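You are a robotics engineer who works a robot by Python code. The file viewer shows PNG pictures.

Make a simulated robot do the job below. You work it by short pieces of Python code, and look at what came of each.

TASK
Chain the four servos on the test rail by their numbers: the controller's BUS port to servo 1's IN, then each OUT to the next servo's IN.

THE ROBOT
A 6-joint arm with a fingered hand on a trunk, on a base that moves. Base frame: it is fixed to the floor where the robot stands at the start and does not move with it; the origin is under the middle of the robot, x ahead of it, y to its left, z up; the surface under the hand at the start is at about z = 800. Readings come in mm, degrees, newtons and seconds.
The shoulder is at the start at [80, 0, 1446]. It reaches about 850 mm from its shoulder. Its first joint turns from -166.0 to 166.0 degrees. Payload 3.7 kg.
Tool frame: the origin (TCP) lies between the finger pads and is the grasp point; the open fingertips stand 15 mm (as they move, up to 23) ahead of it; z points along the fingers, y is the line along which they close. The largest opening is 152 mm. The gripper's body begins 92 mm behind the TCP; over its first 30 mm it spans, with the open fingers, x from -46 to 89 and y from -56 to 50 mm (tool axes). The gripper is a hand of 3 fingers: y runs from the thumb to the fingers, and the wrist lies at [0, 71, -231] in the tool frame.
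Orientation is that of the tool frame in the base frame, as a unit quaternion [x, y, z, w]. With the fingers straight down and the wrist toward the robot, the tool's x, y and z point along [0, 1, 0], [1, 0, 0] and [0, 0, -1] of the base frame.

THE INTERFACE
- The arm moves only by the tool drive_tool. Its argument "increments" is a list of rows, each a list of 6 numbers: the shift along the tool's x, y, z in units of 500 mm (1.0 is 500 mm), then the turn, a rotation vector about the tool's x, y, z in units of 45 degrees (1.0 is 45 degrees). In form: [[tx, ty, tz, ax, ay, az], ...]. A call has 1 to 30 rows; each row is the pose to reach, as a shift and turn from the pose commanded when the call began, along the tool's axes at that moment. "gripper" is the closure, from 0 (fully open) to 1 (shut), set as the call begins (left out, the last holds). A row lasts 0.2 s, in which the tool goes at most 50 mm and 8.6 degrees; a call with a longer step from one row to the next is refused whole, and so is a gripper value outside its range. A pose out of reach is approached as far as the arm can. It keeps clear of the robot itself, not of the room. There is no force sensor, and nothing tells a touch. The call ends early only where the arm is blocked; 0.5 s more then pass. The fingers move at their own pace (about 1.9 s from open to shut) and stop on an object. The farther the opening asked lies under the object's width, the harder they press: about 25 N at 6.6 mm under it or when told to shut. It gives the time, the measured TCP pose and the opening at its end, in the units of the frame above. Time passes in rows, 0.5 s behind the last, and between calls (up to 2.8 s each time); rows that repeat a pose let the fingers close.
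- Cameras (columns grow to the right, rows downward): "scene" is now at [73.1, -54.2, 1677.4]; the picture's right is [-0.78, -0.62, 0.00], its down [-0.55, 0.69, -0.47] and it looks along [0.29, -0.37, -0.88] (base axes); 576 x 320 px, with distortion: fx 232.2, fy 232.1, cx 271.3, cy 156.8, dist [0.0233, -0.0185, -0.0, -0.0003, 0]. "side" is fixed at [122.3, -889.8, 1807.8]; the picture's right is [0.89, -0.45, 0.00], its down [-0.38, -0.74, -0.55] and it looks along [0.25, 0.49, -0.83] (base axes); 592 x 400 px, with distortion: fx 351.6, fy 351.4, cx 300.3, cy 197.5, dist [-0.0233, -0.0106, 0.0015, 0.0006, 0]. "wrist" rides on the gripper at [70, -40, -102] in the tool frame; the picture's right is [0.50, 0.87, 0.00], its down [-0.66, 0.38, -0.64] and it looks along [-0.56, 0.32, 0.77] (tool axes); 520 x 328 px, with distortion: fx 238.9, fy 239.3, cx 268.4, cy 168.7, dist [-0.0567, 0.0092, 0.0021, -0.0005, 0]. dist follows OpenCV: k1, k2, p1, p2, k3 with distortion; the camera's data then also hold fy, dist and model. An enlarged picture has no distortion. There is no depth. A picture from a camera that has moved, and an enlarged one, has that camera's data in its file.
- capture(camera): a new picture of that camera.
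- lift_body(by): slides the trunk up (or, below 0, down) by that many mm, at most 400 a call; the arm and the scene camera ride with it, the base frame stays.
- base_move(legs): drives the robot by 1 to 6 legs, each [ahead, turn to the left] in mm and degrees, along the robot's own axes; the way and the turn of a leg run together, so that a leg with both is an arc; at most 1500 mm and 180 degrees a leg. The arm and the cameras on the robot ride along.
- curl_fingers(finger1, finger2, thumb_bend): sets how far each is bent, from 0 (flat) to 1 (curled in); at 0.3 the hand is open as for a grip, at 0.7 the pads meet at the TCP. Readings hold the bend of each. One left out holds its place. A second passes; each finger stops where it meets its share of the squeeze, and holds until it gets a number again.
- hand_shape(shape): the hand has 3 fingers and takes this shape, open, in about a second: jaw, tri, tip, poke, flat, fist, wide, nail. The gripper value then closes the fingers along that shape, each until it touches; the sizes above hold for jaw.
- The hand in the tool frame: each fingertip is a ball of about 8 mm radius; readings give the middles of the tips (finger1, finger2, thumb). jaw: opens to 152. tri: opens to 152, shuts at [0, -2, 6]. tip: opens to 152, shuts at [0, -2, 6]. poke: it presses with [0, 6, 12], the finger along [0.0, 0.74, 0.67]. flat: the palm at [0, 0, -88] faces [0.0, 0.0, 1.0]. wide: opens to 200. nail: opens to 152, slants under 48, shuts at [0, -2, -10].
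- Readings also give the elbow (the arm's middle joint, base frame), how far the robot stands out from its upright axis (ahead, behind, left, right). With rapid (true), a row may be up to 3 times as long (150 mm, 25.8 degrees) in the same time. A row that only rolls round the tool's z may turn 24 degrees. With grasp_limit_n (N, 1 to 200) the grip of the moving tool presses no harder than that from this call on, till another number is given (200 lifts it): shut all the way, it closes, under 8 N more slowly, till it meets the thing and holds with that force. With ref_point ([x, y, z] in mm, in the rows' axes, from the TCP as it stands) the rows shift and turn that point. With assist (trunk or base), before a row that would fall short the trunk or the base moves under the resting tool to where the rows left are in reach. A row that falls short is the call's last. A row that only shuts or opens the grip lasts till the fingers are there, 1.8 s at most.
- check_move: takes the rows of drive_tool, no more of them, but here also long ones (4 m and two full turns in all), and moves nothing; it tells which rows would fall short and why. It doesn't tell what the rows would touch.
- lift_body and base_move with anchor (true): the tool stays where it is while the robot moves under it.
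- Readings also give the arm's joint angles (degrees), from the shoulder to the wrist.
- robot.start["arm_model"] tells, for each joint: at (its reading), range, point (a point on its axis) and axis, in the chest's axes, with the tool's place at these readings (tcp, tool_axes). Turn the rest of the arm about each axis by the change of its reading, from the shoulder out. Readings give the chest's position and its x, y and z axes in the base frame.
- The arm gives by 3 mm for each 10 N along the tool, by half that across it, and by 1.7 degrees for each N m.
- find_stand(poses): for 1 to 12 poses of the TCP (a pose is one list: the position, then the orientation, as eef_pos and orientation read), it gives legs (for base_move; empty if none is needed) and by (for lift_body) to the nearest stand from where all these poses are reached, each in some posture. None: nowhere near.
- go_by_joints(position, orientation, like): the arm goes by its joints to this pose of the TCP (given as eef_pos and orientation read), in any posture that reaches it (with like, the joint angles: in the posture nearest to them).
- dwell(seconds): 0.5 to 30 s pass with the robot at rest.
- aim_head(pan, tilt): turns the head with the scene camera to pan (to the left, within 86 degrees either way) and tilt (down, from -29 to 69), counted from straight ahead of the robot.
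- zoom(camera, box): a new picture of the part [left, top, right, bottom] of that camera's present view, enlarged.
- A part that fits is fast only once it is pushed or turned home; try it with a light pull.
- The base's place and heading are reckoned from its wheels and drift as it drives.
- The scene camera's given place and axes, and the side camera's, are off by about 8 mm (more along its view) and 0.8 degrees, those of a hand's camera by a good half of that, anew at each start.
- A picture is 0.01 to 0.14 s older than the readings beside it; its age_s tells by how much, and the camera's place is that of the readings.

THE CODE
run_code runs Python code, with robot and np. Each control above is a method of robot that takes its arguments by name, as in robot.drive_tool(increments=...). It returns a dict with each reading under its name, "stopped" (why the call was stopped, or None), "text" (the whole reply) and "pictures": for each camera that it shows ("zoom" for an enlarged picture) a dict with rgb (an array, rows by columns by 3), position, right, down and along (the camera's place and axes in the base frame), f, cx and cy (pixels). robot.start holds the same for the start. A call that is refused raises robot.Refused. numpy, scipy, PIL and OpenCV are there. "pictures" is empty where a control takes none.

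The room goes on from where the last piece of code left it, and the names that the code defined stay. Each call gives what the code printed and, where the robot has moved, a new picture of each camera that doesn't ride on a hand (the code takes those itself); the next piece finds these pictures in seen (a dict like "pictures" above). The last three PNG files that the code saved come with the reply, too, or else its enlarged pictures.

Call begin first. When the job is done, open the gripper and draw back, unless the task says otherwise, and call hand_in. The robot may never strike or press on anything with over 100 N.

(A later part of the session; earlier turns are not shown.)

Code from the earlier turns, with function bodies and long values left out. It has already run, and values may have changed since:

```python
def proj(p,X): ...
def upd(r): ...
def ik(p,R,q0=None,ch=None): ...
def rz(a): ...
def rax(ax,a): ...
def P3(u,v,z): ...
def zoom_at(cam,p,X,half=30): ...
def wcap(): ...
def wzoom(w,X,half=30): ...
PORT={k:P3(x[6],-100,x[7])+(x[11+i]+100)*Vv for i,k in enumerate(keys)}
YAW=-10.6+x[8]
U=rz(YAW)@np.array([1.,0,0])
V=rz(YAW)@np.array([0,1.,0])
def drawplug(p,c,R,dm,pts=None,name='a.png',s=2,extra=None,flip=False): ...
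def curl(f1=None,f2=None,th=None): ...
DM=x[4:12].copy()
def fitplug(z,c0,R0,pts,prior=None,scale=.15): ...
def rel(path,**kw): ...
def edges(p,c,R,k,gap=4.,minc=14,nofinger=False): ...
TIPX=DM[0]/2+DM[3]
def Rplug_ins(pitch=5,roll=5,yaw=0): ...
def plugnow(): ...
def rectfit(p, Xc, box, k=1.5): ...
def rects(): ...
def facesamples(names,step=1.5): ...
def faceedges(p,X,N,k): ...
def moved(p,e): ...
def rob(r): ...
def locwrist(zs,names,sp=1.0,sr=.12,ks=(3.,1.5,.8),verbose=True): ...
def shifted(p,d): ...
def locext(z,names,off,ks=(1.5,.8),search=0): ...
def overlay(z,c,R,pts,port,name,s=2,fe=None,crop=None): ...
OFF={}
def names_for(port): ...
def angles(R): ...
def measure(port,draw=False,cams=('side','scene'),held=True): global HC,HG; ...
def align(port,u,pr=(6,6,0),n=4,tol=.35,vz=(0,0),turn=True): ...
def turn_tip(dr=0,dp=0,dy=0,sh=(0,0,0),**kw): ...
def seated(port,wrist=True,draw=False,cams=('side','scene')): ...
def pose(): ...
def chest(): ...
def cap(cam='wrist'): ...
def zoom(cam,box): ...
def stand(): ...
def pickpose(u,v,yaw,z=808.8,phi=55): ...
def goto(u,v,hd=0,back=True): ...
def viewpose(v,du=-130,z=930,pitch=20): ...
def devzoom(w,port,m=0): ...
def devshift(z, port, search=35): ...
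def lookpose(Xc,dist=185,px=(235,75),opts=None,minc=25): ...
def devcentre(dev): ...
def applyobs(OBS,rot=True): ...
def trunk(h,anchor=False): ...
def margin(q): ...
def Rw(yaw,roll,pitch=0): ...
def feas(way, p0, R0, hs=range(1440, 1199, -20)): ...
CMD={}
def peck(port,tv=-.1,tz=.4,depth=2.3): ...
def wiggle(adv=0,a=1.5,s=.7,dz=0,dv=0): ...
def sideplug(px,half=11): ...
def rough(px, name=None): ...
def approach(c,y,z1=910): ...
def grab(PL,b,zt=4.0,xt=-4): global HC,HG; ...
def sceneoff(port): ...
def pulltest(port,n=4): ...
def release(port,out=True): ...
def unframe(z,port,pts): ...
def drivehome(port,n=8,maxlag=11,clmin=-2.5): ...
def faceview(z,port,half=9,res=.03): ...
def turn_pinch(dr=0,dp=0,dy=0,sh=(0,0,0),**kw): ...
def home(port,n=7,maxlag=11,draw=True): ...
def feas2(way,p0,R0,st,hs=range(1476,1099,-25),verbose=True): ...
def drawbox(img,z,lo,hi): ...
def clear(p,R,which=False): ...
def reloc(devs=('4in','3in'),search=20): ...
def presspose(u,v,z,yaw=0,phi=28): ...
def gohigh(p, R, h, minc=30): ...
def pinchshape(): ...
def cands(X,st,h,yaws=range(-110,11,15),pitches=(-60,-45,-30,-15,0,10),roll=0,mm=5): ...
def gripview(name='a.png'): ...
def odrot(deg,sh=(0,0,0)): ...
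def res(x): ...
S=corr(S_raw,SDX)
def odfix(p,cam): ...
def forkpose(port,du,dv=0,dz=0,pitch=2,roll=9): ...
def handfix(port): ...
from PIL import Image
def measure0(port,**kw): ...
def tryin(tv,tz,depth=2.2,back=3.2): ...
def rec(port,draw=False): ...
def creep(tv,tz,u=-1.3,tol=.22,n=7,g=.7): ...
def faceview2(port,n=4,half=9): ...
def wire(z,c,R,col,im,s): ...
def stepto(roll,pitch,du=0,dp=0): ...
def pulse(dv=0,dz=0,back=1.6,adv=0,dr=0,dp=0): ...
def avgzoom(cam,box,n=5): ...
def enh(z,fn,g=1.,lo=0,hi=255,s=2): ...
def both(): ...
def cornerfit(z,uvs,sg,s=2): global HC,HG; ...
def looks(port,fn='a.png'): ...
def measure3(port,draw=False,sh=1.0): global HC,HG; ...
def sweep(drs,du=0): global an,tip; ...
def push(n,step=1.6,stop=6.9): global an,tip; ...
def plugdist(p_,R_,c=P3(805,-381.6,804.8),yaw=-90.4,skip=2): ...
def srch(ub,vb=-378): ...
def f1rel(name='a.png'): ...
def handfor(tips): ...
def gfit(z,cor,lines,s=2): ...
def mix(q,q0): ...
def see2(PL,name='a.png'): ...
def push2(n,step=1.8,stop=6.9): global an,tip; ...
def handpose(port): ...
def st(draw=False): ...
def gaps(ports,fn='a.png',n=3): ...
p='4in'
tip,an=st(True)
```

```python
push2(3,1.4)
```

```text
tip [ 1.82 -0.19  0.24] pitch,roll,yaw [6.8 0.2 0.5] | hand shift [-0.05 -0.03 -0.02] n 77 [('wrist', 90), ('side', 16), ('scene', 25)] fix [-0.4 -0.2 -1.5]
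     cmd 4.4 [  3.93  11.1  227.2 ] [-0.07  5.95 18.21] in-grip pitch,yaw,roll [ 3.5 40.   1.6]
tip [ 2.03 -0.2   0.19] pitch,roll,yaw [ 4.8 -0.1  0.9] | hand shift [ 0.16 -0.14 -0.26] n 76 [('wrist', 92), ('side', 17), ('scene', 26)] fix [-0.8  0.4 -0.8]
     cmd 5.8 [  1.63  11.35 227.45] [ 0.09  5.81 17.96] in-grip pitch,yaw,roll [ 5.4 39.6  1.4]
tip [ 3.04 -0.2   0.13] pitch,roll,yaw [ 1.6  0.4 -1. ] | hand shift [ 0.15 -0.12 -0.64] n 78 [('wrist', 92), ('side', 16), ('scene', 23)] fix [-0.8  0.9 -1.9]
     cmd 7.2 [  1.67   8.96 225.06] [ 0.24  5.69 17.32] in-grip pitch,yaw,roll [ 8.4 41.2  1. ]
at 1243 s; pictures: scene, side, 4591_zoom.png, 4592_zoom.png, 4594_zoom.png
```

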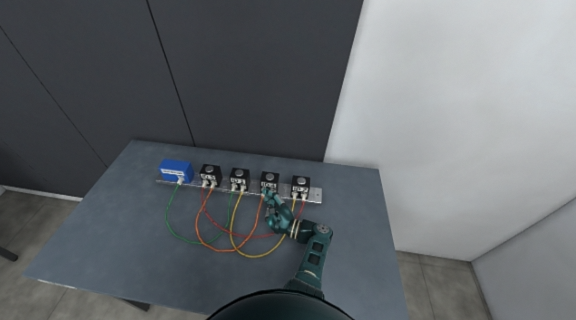

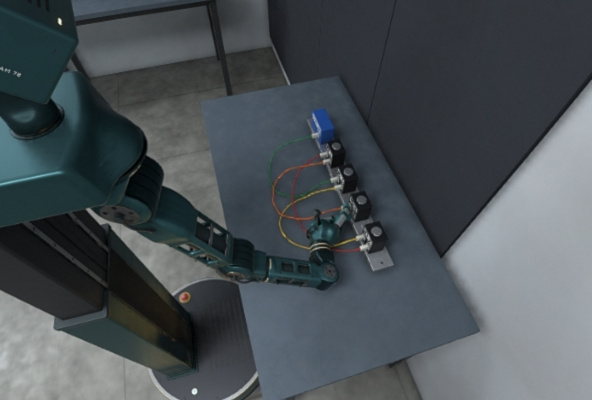

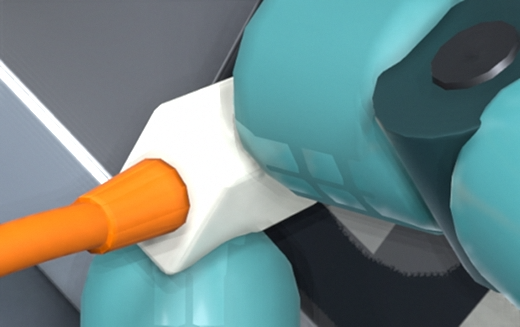

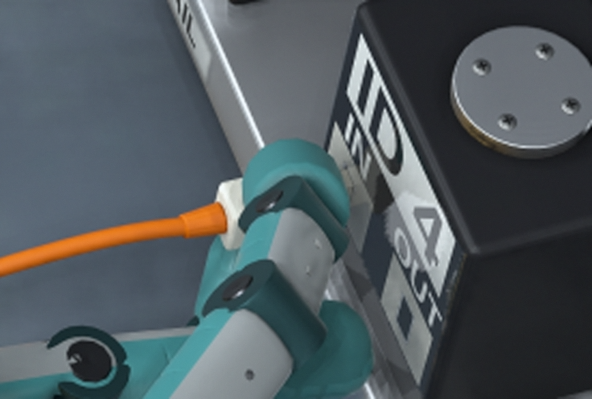

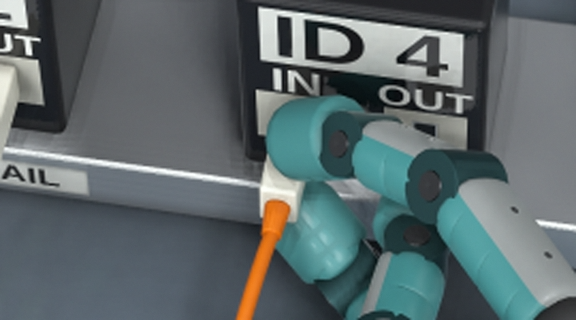

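```python
push2(4,1.4)
```

```text
tip [ 3.25 -0.23  0.13] pitch,roll,yaw [-0.3  0.5 -1.3] | hand shift [-0.3  -0.08 -0.1 ] n 72 [('wrist', 92), ('side', 20), ('scene', 25)] fix [-0.9  0.5 -1.4]
     cmd 8.6 [  1.23   8.56 224.66] [-0.06  5.62 17.22] in-grip pitch,yaw,roll [10.3 41.5  1. ]
tip [ 3.97 -0.21  0.16] pitch,roll,yaw [-1.9  0.6  0.6] | hand shift [-0.52 -0.33 -0.36] n 76 [('wrist', 91), ('side', 20), ('scene', 28)] fix [-0.5  0.5 -1.8]
     cmd 10.0 [  1.57   8.07 224.17] [-0.58  5.29 16.86] in-grip pitch,yaw,roll [11.9 39.6  1.5]
tip [ 4.06 -0.17  0.21] pitch,roll,yaw [-2.   0.9  1.2] | hand shift [-0.36 -0.26 -0.47] n 75 [('wrist', 90), ('side', 20), ('scene', 30)] fix [-0.6  0.  -1.2]
     cmd 11.4 [  1.07   6.68 222.78] [-0.94  5.03 16.39] in-grip pitch,yaw,roll [12.  39.   1.8]
tip [ 4.03 -0.14  0.26] pitch,roll,yaw [-2.1  1.1  1.6] | hand shift [-0.52 -0.44 -0.8 ] n 74 [('wrist', 90), ('side', 20), ('scene', 27)] fix [-0.8 -0.2 -0.6]
     cmd 12.8 [  0.33   6.44 222.54] [-1.46  4.59 15.59] in-grip pitch,yaw,roll [12.1 38.6  2.2]
at 1245 s; pictures: scene, side, 4620_zoom.png, 4621_zoom.png, 4623_zoom.png
```

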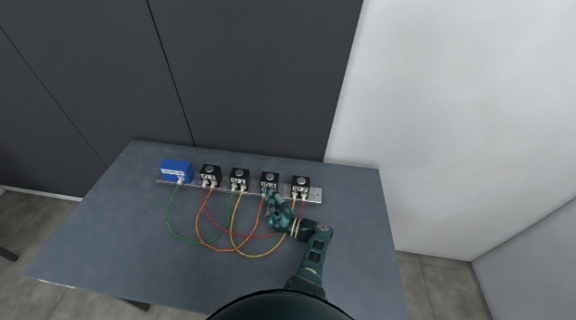

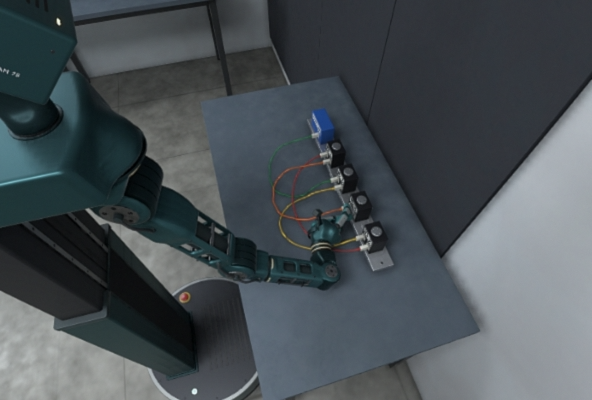

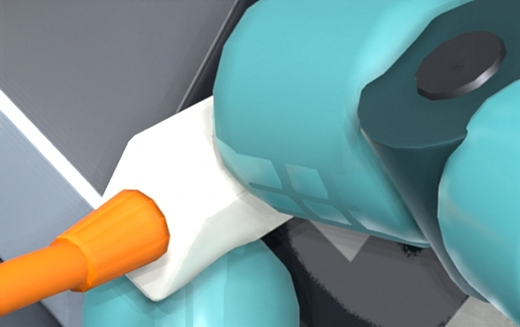

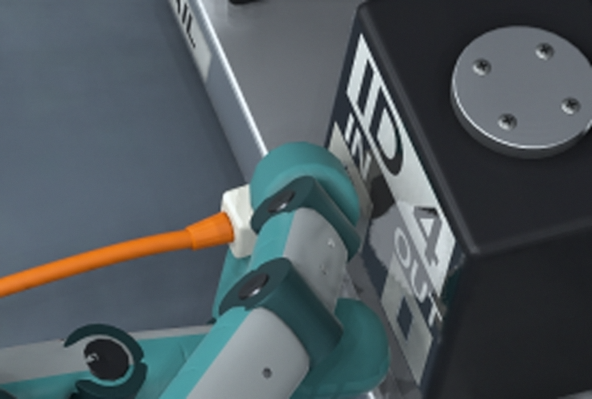

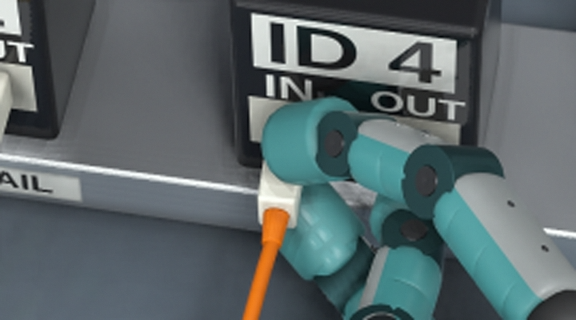

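```python
turn_pinch(0,0,0,sh=(0,.3,1.2),hold=1); tip,an=st()
turn_tip(-2.5); tip,an=st()
turn_tip(2.5,sh=(1.2,0,.3)); CMD['u']+=1.2; tip,an=st()
```

```text
tip [ 6.98 -0.14  0.25] pitch,roll,yaw [-0.3  2.1 -1.4] | hand shift [-0.29  0.45  0.52] n 75 [('wrist', 89), ('side', 15), ('scene', 26)] fix [-0.9  0.9 -1.5]
     cmd 12.8 [  2.38   3.7  219.8 ] [-1.74  5.03 16.11] in-grip pitch,yaw,roll [10.5 41.6  2.5]
tip [ 6.96 -0.17  0.32] pitch,roll,yaw [ 1.7  4.6 -3. ] | hand shift [ 0.24  0.15 -0.25] n 74 [('wrist', 91), ('side', 21), ('scene', 16)] fix [-0.6 -0.3 -1. ]
     cmd 12.8 [  3.89   3.51 219.61] [-1.51  5.18 15.86] in-grip pitch,yaw,roll [ 8.2 43.2  2.7]
tip [ 7.17 -0.15  0.3 ] pitch,roll,yaw [ 2.6  3.3 -2.1] | hand shift [-0.16 -0.12  0.04] n 73 [('wrist', 90), ('side', 17), ('scene', 21)] fix [-0.7  0.4 -1.3]
     cmd 14.0 [  3.18   3.41 219.51] [-1.67  5.06 15.9 ] in-grip pitch,yaw,roll [ 7.6 42.3  3.9]
at 1248 s; pictures: scene, side, 4642_zoom.png, 4643_zoom.png, 4645_zoom.png
```

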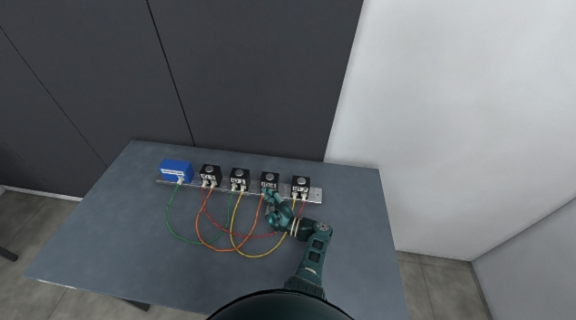

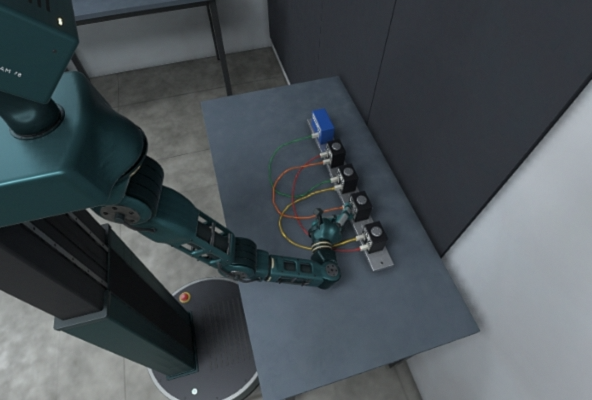

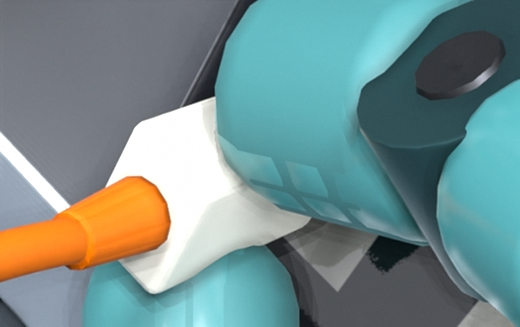

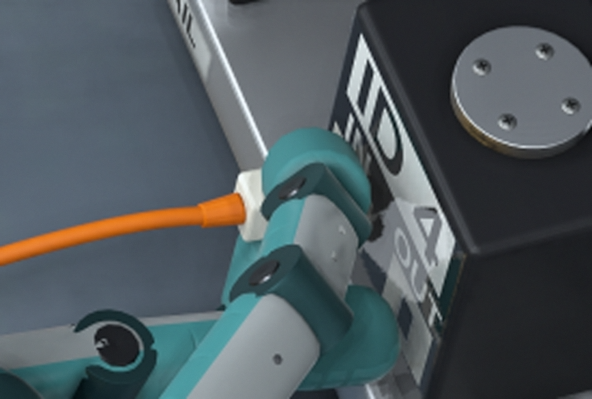

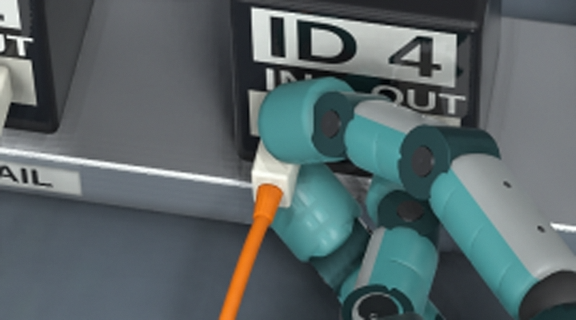

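```python
turn_pinch(1.5,0,0,sh=(1.0,-.4,-.6),hold=1); CMD['u']+=1; tip,an=st()
turn_pinch(0,0,0,sh=(-3,0,-.2),hold=1); CMD['u']-=3; tip,an=st()
turn_pinch(0,0,0,sh=(-2.2,0,0),hold=1); CMD['u']-=2.2; tip,an=st()
```

```text
tip [ 7.44 -0.12  0.29] pitch,roll,yaw [ 1.   2.  -1.5] | hand shift [ 0.07 -0.07 -0.03] n 72 [('wrist', 89), ('side', 11), ('scene', 20)] fix [-0.2  0.6 -0.8]
     cmd 15.0 [  2.13   3.3  219.4 ] [-1.6   4.99 15.88] in-grip pitch,yaw,roll [ 9.2 41.7  3.7]
tip [ 7.62 -0.13  0.26] pitch,roll,yaw [ 0.8  1.4 -1.7] | hand shift [0.15 0.25 0.69] n 75 [('wrist', 86), ('side', 11), ('scene', 21)] fix [-0.3  0.7 -0.9]
     cmd 12.0 [  1.76   3.76 219.86] [-1.45  5.24 16.56] in-grip pitch,yaw,roll [ 9.5 41.9  3.5]
tip [ 7.59 -0.15  0.29] pitch,roll,yaw [ 1.9  1.6 -2.2] | hand shift [-0.09  0.26 -0.04] n 74 [('wrist', 88), ('side', 11), ('scene', 20)] fix [-1.1  0.1 -1. ]
     cmd 9.8 [  1.97   2.83 218.93] [-1.54  5.51 16.52] in-grip pitch,yaw,roll [ 8.5 42.4  3.6]
at 1250 s; pictures: scene, side, 4664_zoom.png, 4665_zoom.png, 4667_zoom.png
```

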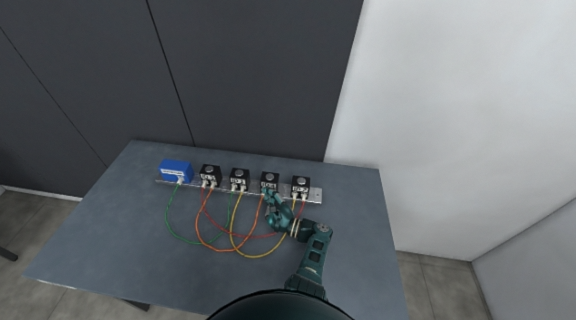

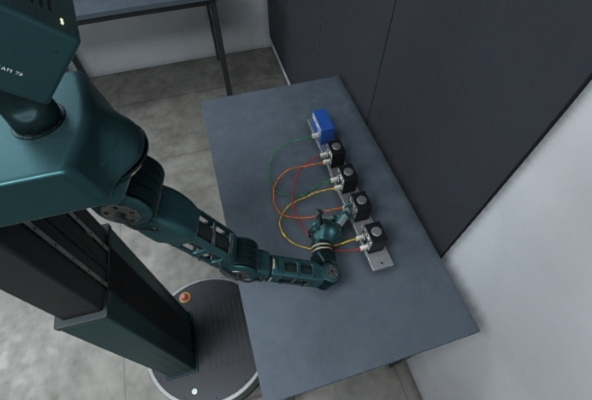

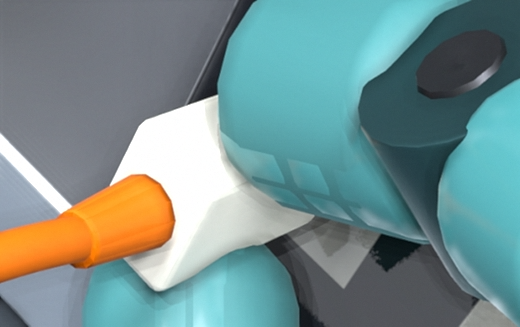

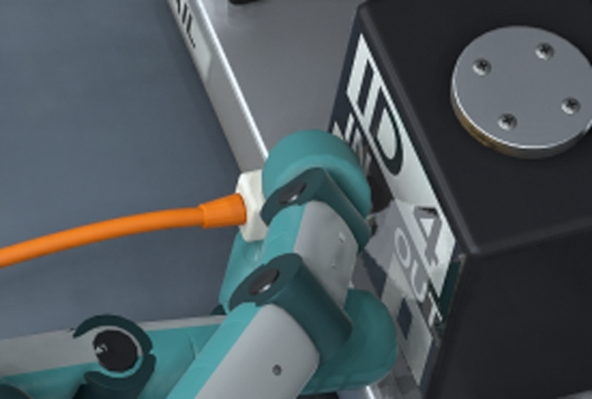

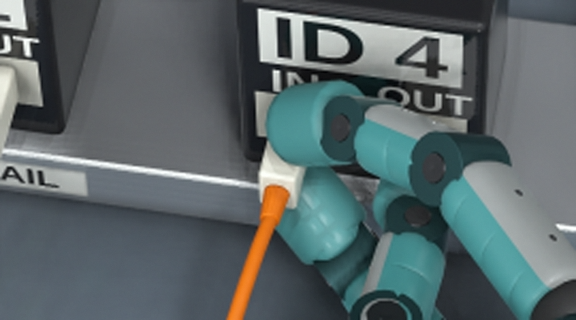

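```python
turn_pinch(0,0,0,sh=(-2.5,0,0),hold=1); CMD['u']-=2.5; tip,an=st()
turn_pinch(0,0,0,sh=(-1.5,0,0),hold=1); CMD['u']-=1.5; tip,an=st()
turn_pinch(0,0,0,sh=(4.5,-.3,-.2),hold=1); CMD['u']+=4.5; tip,an=st()
```

```text
tip [ 7.6  -0.18  0.22] pitch,roll,yaw [ 2.2  1.2 -2.6] | hand shift [-0.09  0.63  0.9 ] n 75 [('wrist', 83), ('side', 10), ('scene', 22)] fix [-1.1 -0.  -1.5]
     cmd 7.3 [  1.92   4.17 220.27] [-1.63  6.13 17.42] in-grip pitch,yaw,roll [ 8.2 42.8  3.2]
tip [ 7.51 -0.22  0.2 ] pitch,roll,yaw [ 2.2  1.7 -3.7] | hand shift [0.18 0.46 0.68] n 73 [('wrist', 84), ('side', 14), ('scene', 20)] fix [-0.5  0.8 -0.7]
     cmd 5.8 [  1.64   5.66 221.76] [-1.45  6.59 18.1 ] in-grip pitch,yaw,roll [ 8.1 43.8  3.5]
tip [ 7.37 -0.18  0.21] pitch,roll,yaw [ 2.3  1.6 -4.1] | hand shift [ 0.07 -0.66 -0.82] n 72 [('wrist', 87), ('side', 9), ('scene', 21)] fix [-0.8  0.5 -1.6]
     cmd 10.3 [  1.7    4.24 220.34] [-1.38  5.93 17.27] in-grip pitch,yaw,roll [ 8.1 44.4  3.4]
at 1252 s; pictures: scene, side, 4686_zoom.png, 4687_zoom.png, 4689_zoom.png
```

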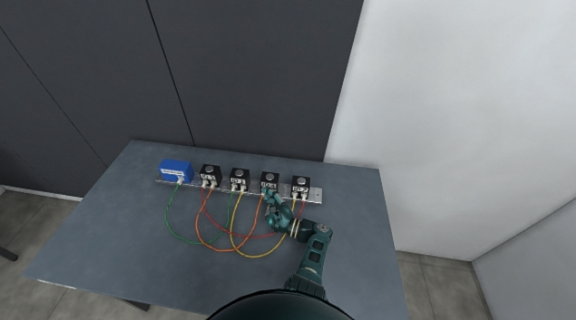

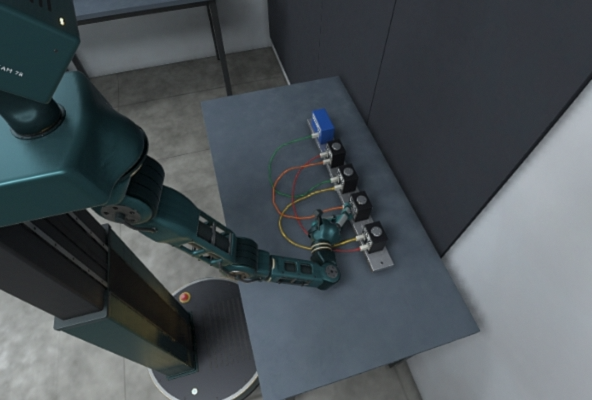

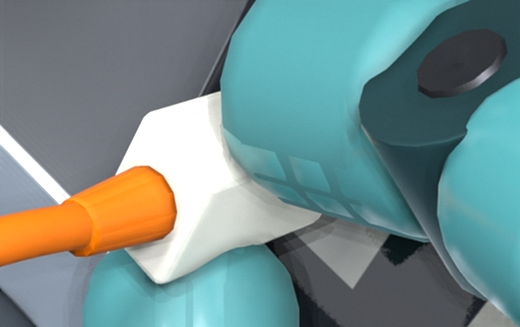

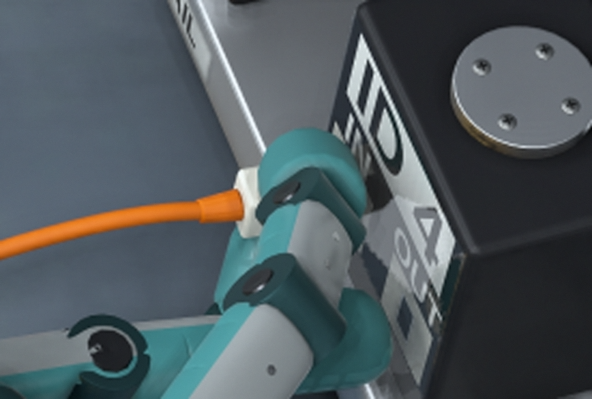

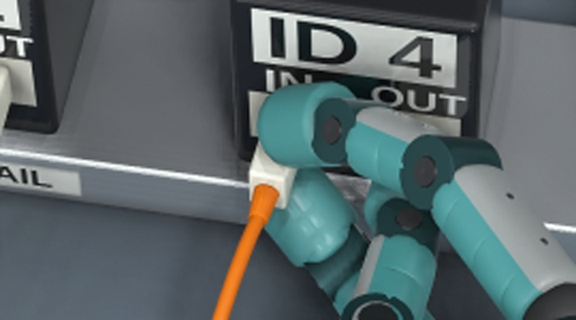

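```python
turn_pinch(0,0,0,sh=(1.0,-1.1,-.2),hold=1); CMD['u']+=1; tip,an=st()
r=curl(.615,.635); r=upd(robot.dwell(seconds=.5)); print(r['fingertips'],clear(*pose()))
w=wcap(); z=wzoom(w,PORT[p]-U*12,35); Image.fromarray(z['rgb']).save('a.png')
z=zoom_at('side',S,PORT[p]-U*30,110); Image.fromarray(z['rgb']).save('b.png')
```

```text
tip [ 7.85 -0.17  0.2 ] pitch,roll,yaw [ 0.2  0.6 -2.6] | hand shift [-0.02 -0.36 -0.11] n 76 [('wrist', 87), ('side', 11), ('scene', 22)] fix [-1.1  0.4 -0.6]
     cmd 11.3 [  0.46   3.06 219.16] [-1.41  5.57 17.16] in-grip pitch,yaw,roll [ 9.9 43.   2.7]
[[18.5, 10.6, 9.7], [-19.3, 12.6, 7.8], [0.0, 35.1, -11.0]] [ -4.9    3.59 219.69]
at 1254 s; pictures: scene, side, a.png, b.png
```

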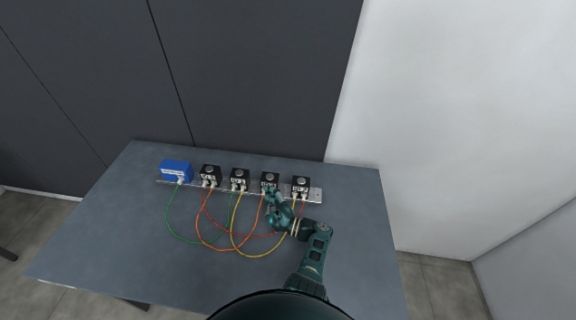

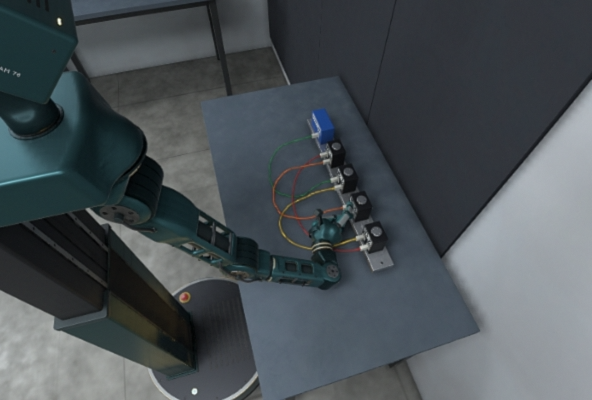

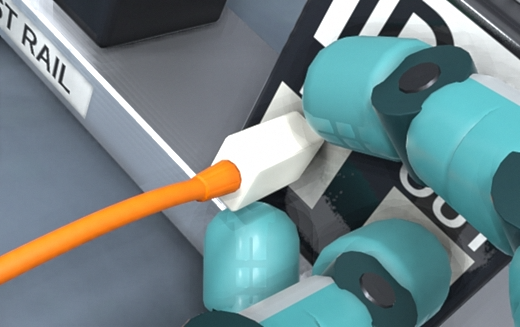

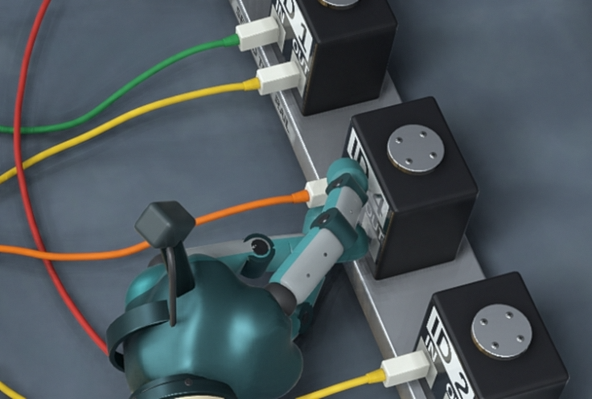

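```python
dR=rax(U,-3)
r=rel([(P3(-2,-5,-.3),dR),(P3(-6,-16,.5),dR),(P3(-22,-28,8),dR),(P3(-45,-35,35),dR)],mm=6)
print(clear(*pose()))
print(seated(p))
w=wcap(); Image.fromarray(w['rgb']).resize((1040,656)).save('a.png')
z=zoom_at('side',S,PORT[p]-U*60,170); Image.fromarray(z['rgb']).save('b.png')
```

```text
[ 30.47  44.09 259.54]
4in seated tip [ 7.37 -0.01  0.11] pitch,roll,yaw [ 2.9  1.8 -0.2] [('wrist', 50), ('side', 63), ('scene', 42)]
[ 7.37 -0.01  0.11]
at 1258 s; pictures: scene, side, a.png, b.png
```

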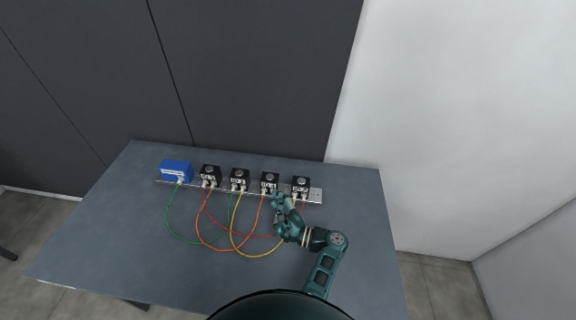

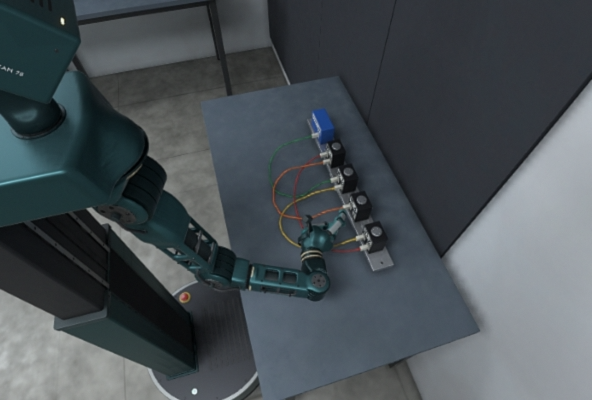

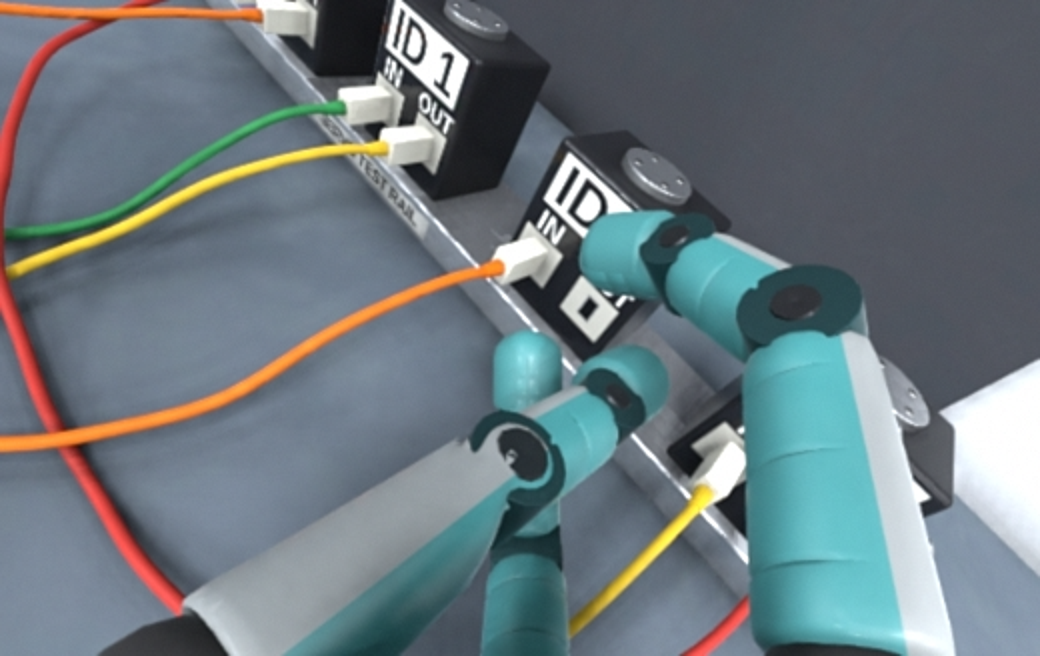

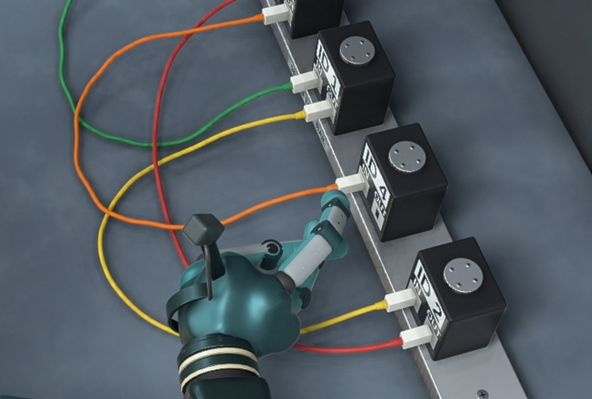

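```python
r=upd(robot.lift_body(by=200)); print(r['stopped'],pose()[0],clear(*pose()))
z=zoom_at('side',S,P3(520,-260,820),330); Image.fromarray(z['rgb']).resize((1184,800)).save('b.png')
```

```text
None [ 475.5  -457.48 1052.  ] [196.87 133.02 261.03]
at 1261 s; pictures: scene, side, b.png
```

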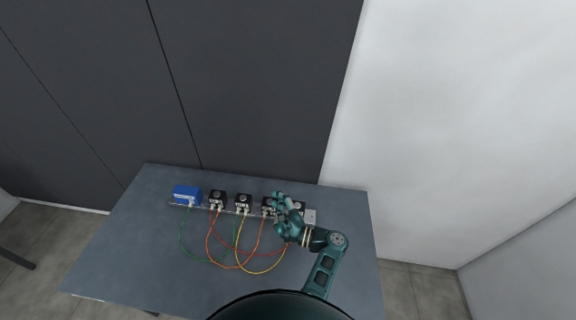

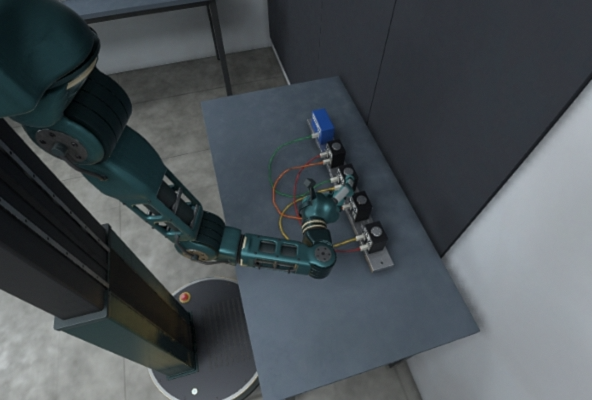

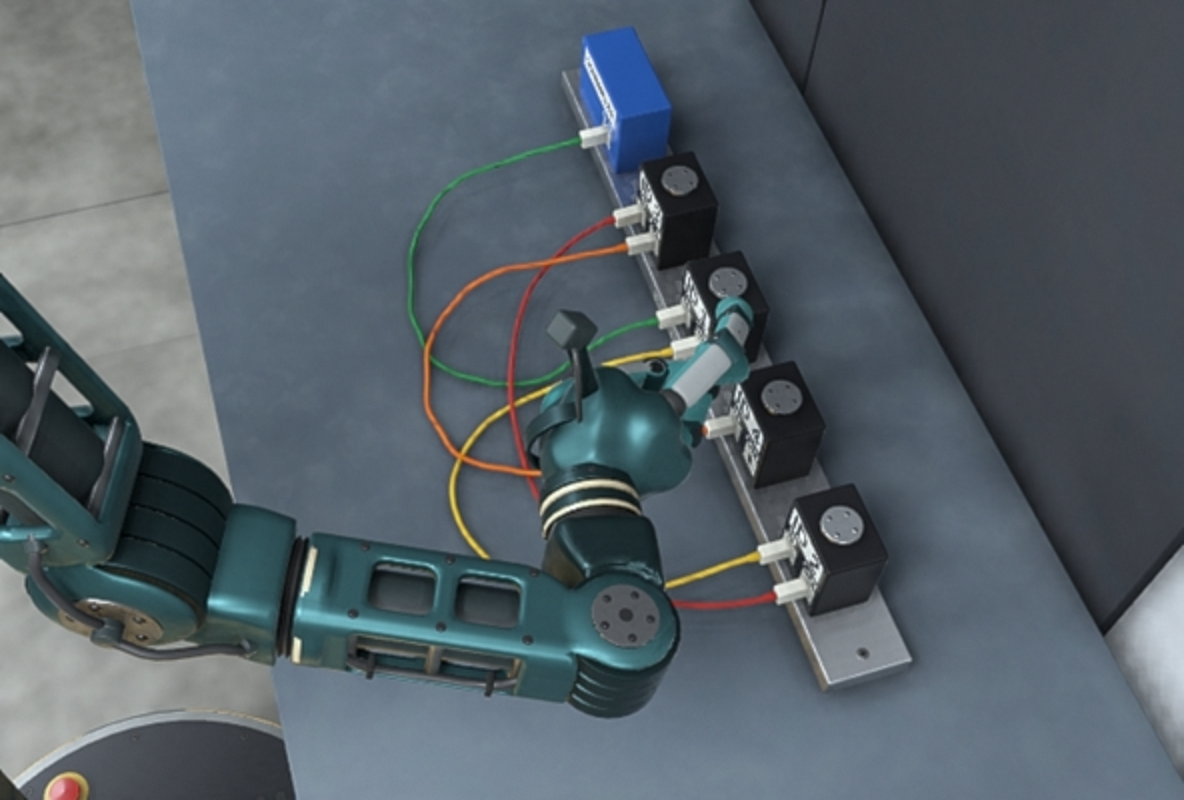

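```python
r=upd(robot.hand_shape(shape='jaw')); r=upd(robot.drive_tool(increments=[[0]*6]*5,gripper=0)); print(r['opening'],r['stopped'])
p0,R0=pose()
for d,dy in [((-130,0,0),0),((-130,-60,0),-15),((-150,-100,0),-25),((-180,-120,0),-35)]:
    a=p0+P3(*d);B=rz(dy)@R0
    q,e=ik(a,B,None);print(d,dy,round(e,2),np.round(q),clear(a,B))
```

```text
152.0 None
(-130, 0, 0) 0 0.0 [  33.  -10.    0.   95.   85. -114.    3.] [167.69 189.66 363.34]
(-130, -60, 0) -15 0.0 [  45.  -14.    0.   99.   85. -111.    3.] [167.69 196.16 371.88]
(-150, -100, 0) -25 0.0 [  56.  -18.    0.  102.   85. -113.    2.] [167.69 220.57 398.94]
(-180, -120, 0) -35 22.17 [  66.  -19.    0.  100.   84. -115.   -1.] [167.69 256.31 436.84]
at 1263 s; pictures: scene, side
```

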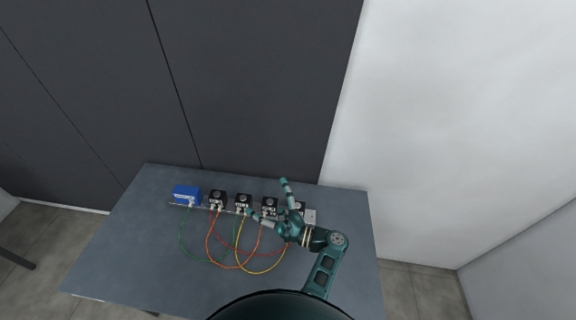

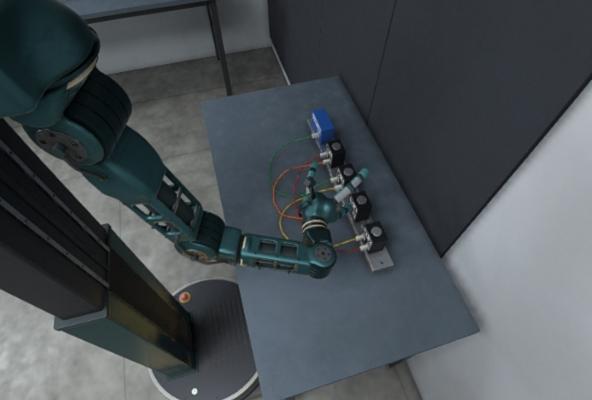

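```python
r=rel([(P3(-140,-100,0),rz(-25))],mm=25,deg=4); print(r['stopped'],pose()[0])
upd(robot.dwell(seconds=3))
for q_ in ['bus','1in','1out','2in','2out','3in','3out','4in']:
    try: seated(q_,wrist=False,cams=('side',))
    except Exception as e: print(q_,'ERR',e)
z=zoom_at('side',S,P3(520,-260,820),330); Image.fromarray(z['rgb']).resize((1184,800)).save('c.png')
gaps(['bus','1in','1out','2in'],'a.png'); gaps(['2out','3in','3out','4in'],'b.png')
```

```text
None [ 318.14 -533.42 1054.7 ]
bus seated tip [7.45 0.32 0.3 ] pitch,roll,yaw [-1.8  3.9 -0.1] [('side', 87)]
1in seated tip [7.09 0.23 0.17] pitch,roll,yaw [-2.4  5.4  0.8] [('side', 89)]
1out seated tip [7.21 0.19 0.09] pitch,roll,yaw [1.5 3.1 1.2] [('side', 90)]
2in seated tip [7.21 0.1  0.05] pitch,roll,yaw [0.  3.6 0.2] [('side', 67)]
2out seated tip [7.13 0.17 0.07] pitch,roll,yaw [-1.7  4.8 -0.1] [('side', 65)]
3in seated tip [7.23 0.22 0.18] pitch,roll,yaw [-1.7  3.   1.4] [('side', 87)]
3out seated tip [6.3  0.26 0.12] pitch,roll,yaw [5.5 2.1 3.6] [('side', 96)]
4in seated tip [7.33 0.1  0.06] pitch,roll,yaw [ 2.   2.1 -0.3] [('side', 81)]
at 1268 s; pictures: scene, side, c.png, a.png, b.png
```

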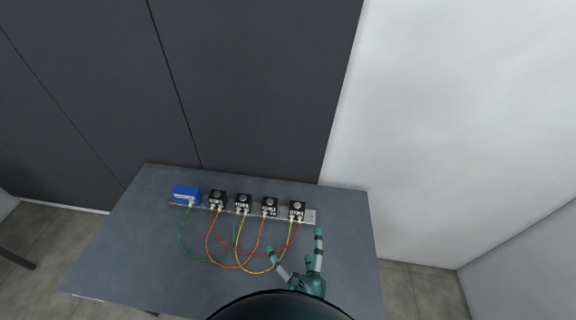

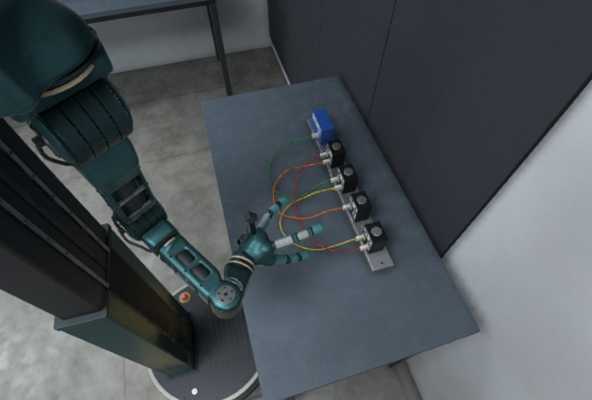

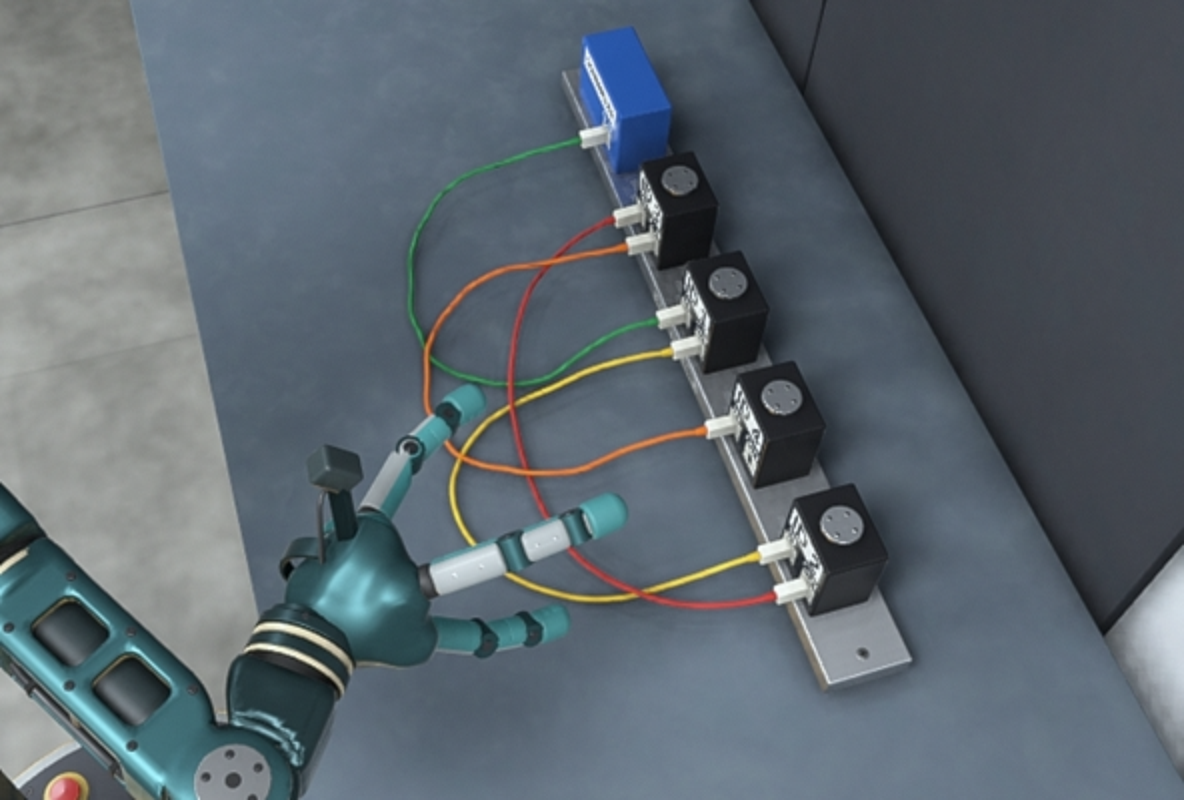

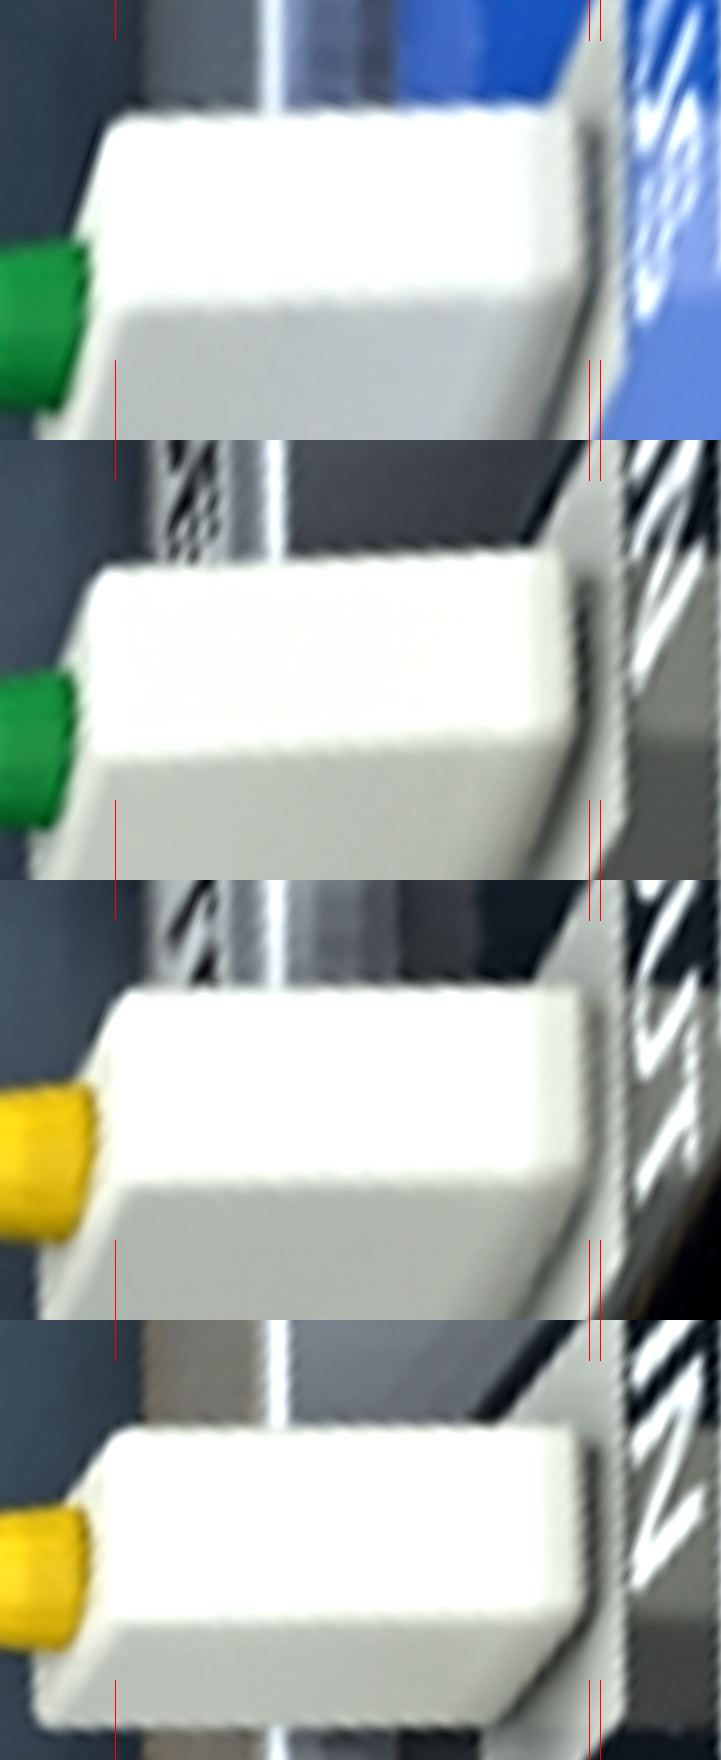

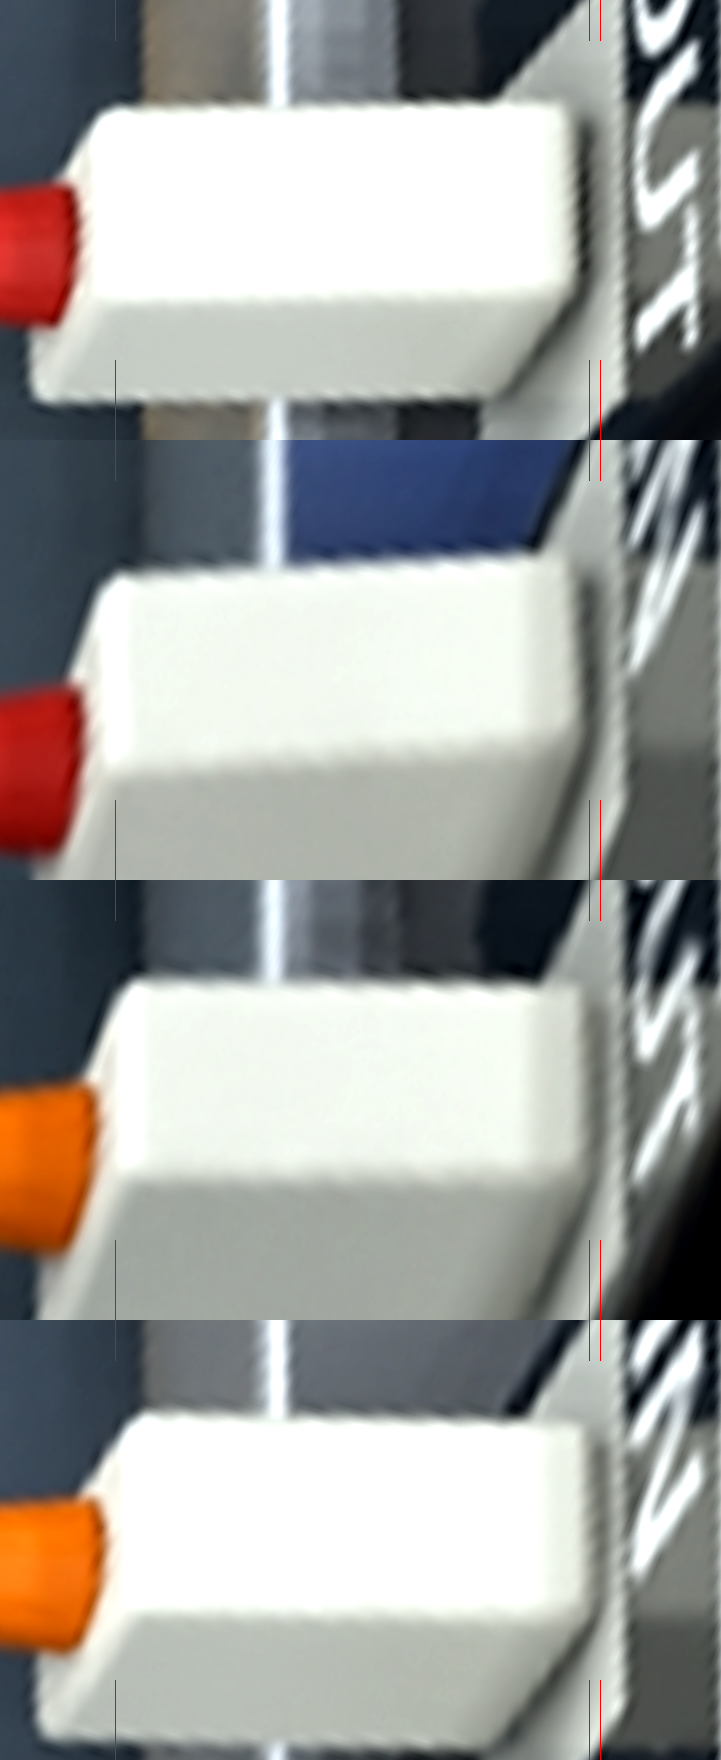

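```python
for k in range(3): seated('3out',wrist=False,cams=('side',))
seated('3out',wrist=False,cams=('side',),draw=True)
sc=cap('scene')
ims=[]
for v in (-60,-230,-400):
    z=zoom_at('scene',sc,P3(612,v,850),110); ims.append(z['rgb'])
Image.fromarray(np.vstack(ims)).save('c.png')
```

```text
3out seated tip [6.31 0.26 0.12] pitch,roll,yaw [5.4 2.1 3.6] [('side', 96)]
3out seated tip [6.31 0.26 0.12] pitch,roll,yaw [5.4 2.1 3.6] [('side', 96)]
3out seated tip [6.32 0.26 0.12] pitch,roll,yaw [5.4 2.1 3.5] [('side', 96)]
3out seated tip [6.32 0.26 0.12] pitch,roll,yaw [5.4 2.1 3.5] [('side', 96)]
at 1268 s; pictures: a.png, c.png
```

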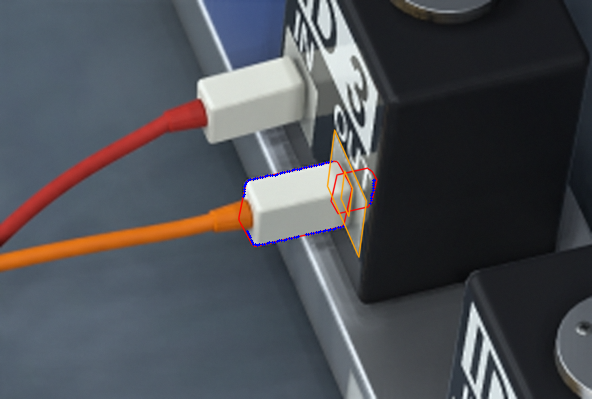

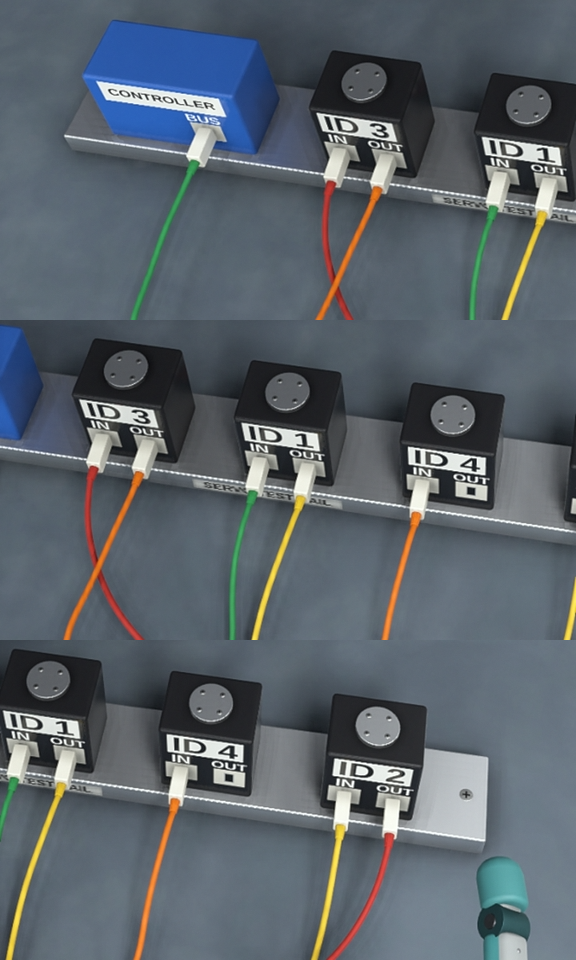

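```python
def seated_body(port,fn=None):
    z=zoom_at('side',shifted(S,OFF['side']*S['f']),PORT[port]-U*12,45)
    d,m=locext(z,names_for(port),OFF['side'],ks=(2.5,1.2,.8)); z=shifted(z,d*z['f'])
    res=[]
    for d0 in (5.8,7.3):
        R=Rplug_ins(0,2,0);c=PORT[port]+U*d0-R[:,0]*TIPX;mm=np.linalg.norm(c-z['position'])/z['f']
        a,b=proj(z,np.array([PORT[port]-U*6,PORT[port]-U*16])) if 'proj' in globals() else None
        ax=(a-b)/np.linalg.norm(a-b)
        for kk in (2.,1.2,.7):
            pts=edges(z,c,R,kk/mm,gap=3,minc=12);pts=pts[(pts-a)@ax<0]
            def pr(c_,R_,x):
                t=c_+R_[:,0]*(TIPX-3.6)-PORT[port];return np.r_[t@V/.15,t[2]/.15,x[3:]/4]
            c,R,s=fitplug(z,c,R,pts,pr)
        res.append(round((c+R[:,0]*TIPX-PORT[port])@U,2))
    print(port,res,len(pts),'cost',round(s.cost/len(pts),2),'pitch',round(-np.degrees(R[2,0]),1),'yaw',round(np.degrees(np.arctan2(R[1,0],R[0,0]))-YAW,1))
    if fn: drawplug(z,c,R,DM,pts,fn)
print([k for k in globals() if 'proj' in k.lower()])
for q_ in ['bus','1in','1out','2in','2out','3in','3out','4in']: seated_body(q_,'a.png' if q_=='3out' else None)
```

```text
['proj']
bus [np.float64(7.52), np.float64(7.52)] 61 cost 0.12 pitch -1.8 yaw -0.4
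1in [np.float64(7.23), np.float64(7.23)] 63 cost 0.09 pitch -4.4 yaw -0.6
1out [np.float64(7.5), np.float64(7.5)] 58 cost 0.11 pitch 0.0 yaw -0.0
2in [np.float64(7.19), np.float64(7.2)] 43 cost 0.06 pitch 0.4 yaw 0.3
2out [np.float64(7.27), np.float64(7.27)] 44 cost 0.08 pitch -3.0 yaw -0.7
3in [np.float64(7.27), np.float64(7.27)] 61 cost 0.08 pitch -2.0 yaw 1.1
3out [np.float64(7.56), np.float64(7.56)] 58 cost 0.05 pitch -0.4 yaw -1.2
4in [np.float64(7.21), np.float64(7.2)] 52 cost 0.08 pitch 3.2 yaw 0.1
at 1268 s; pictures: a.png
```

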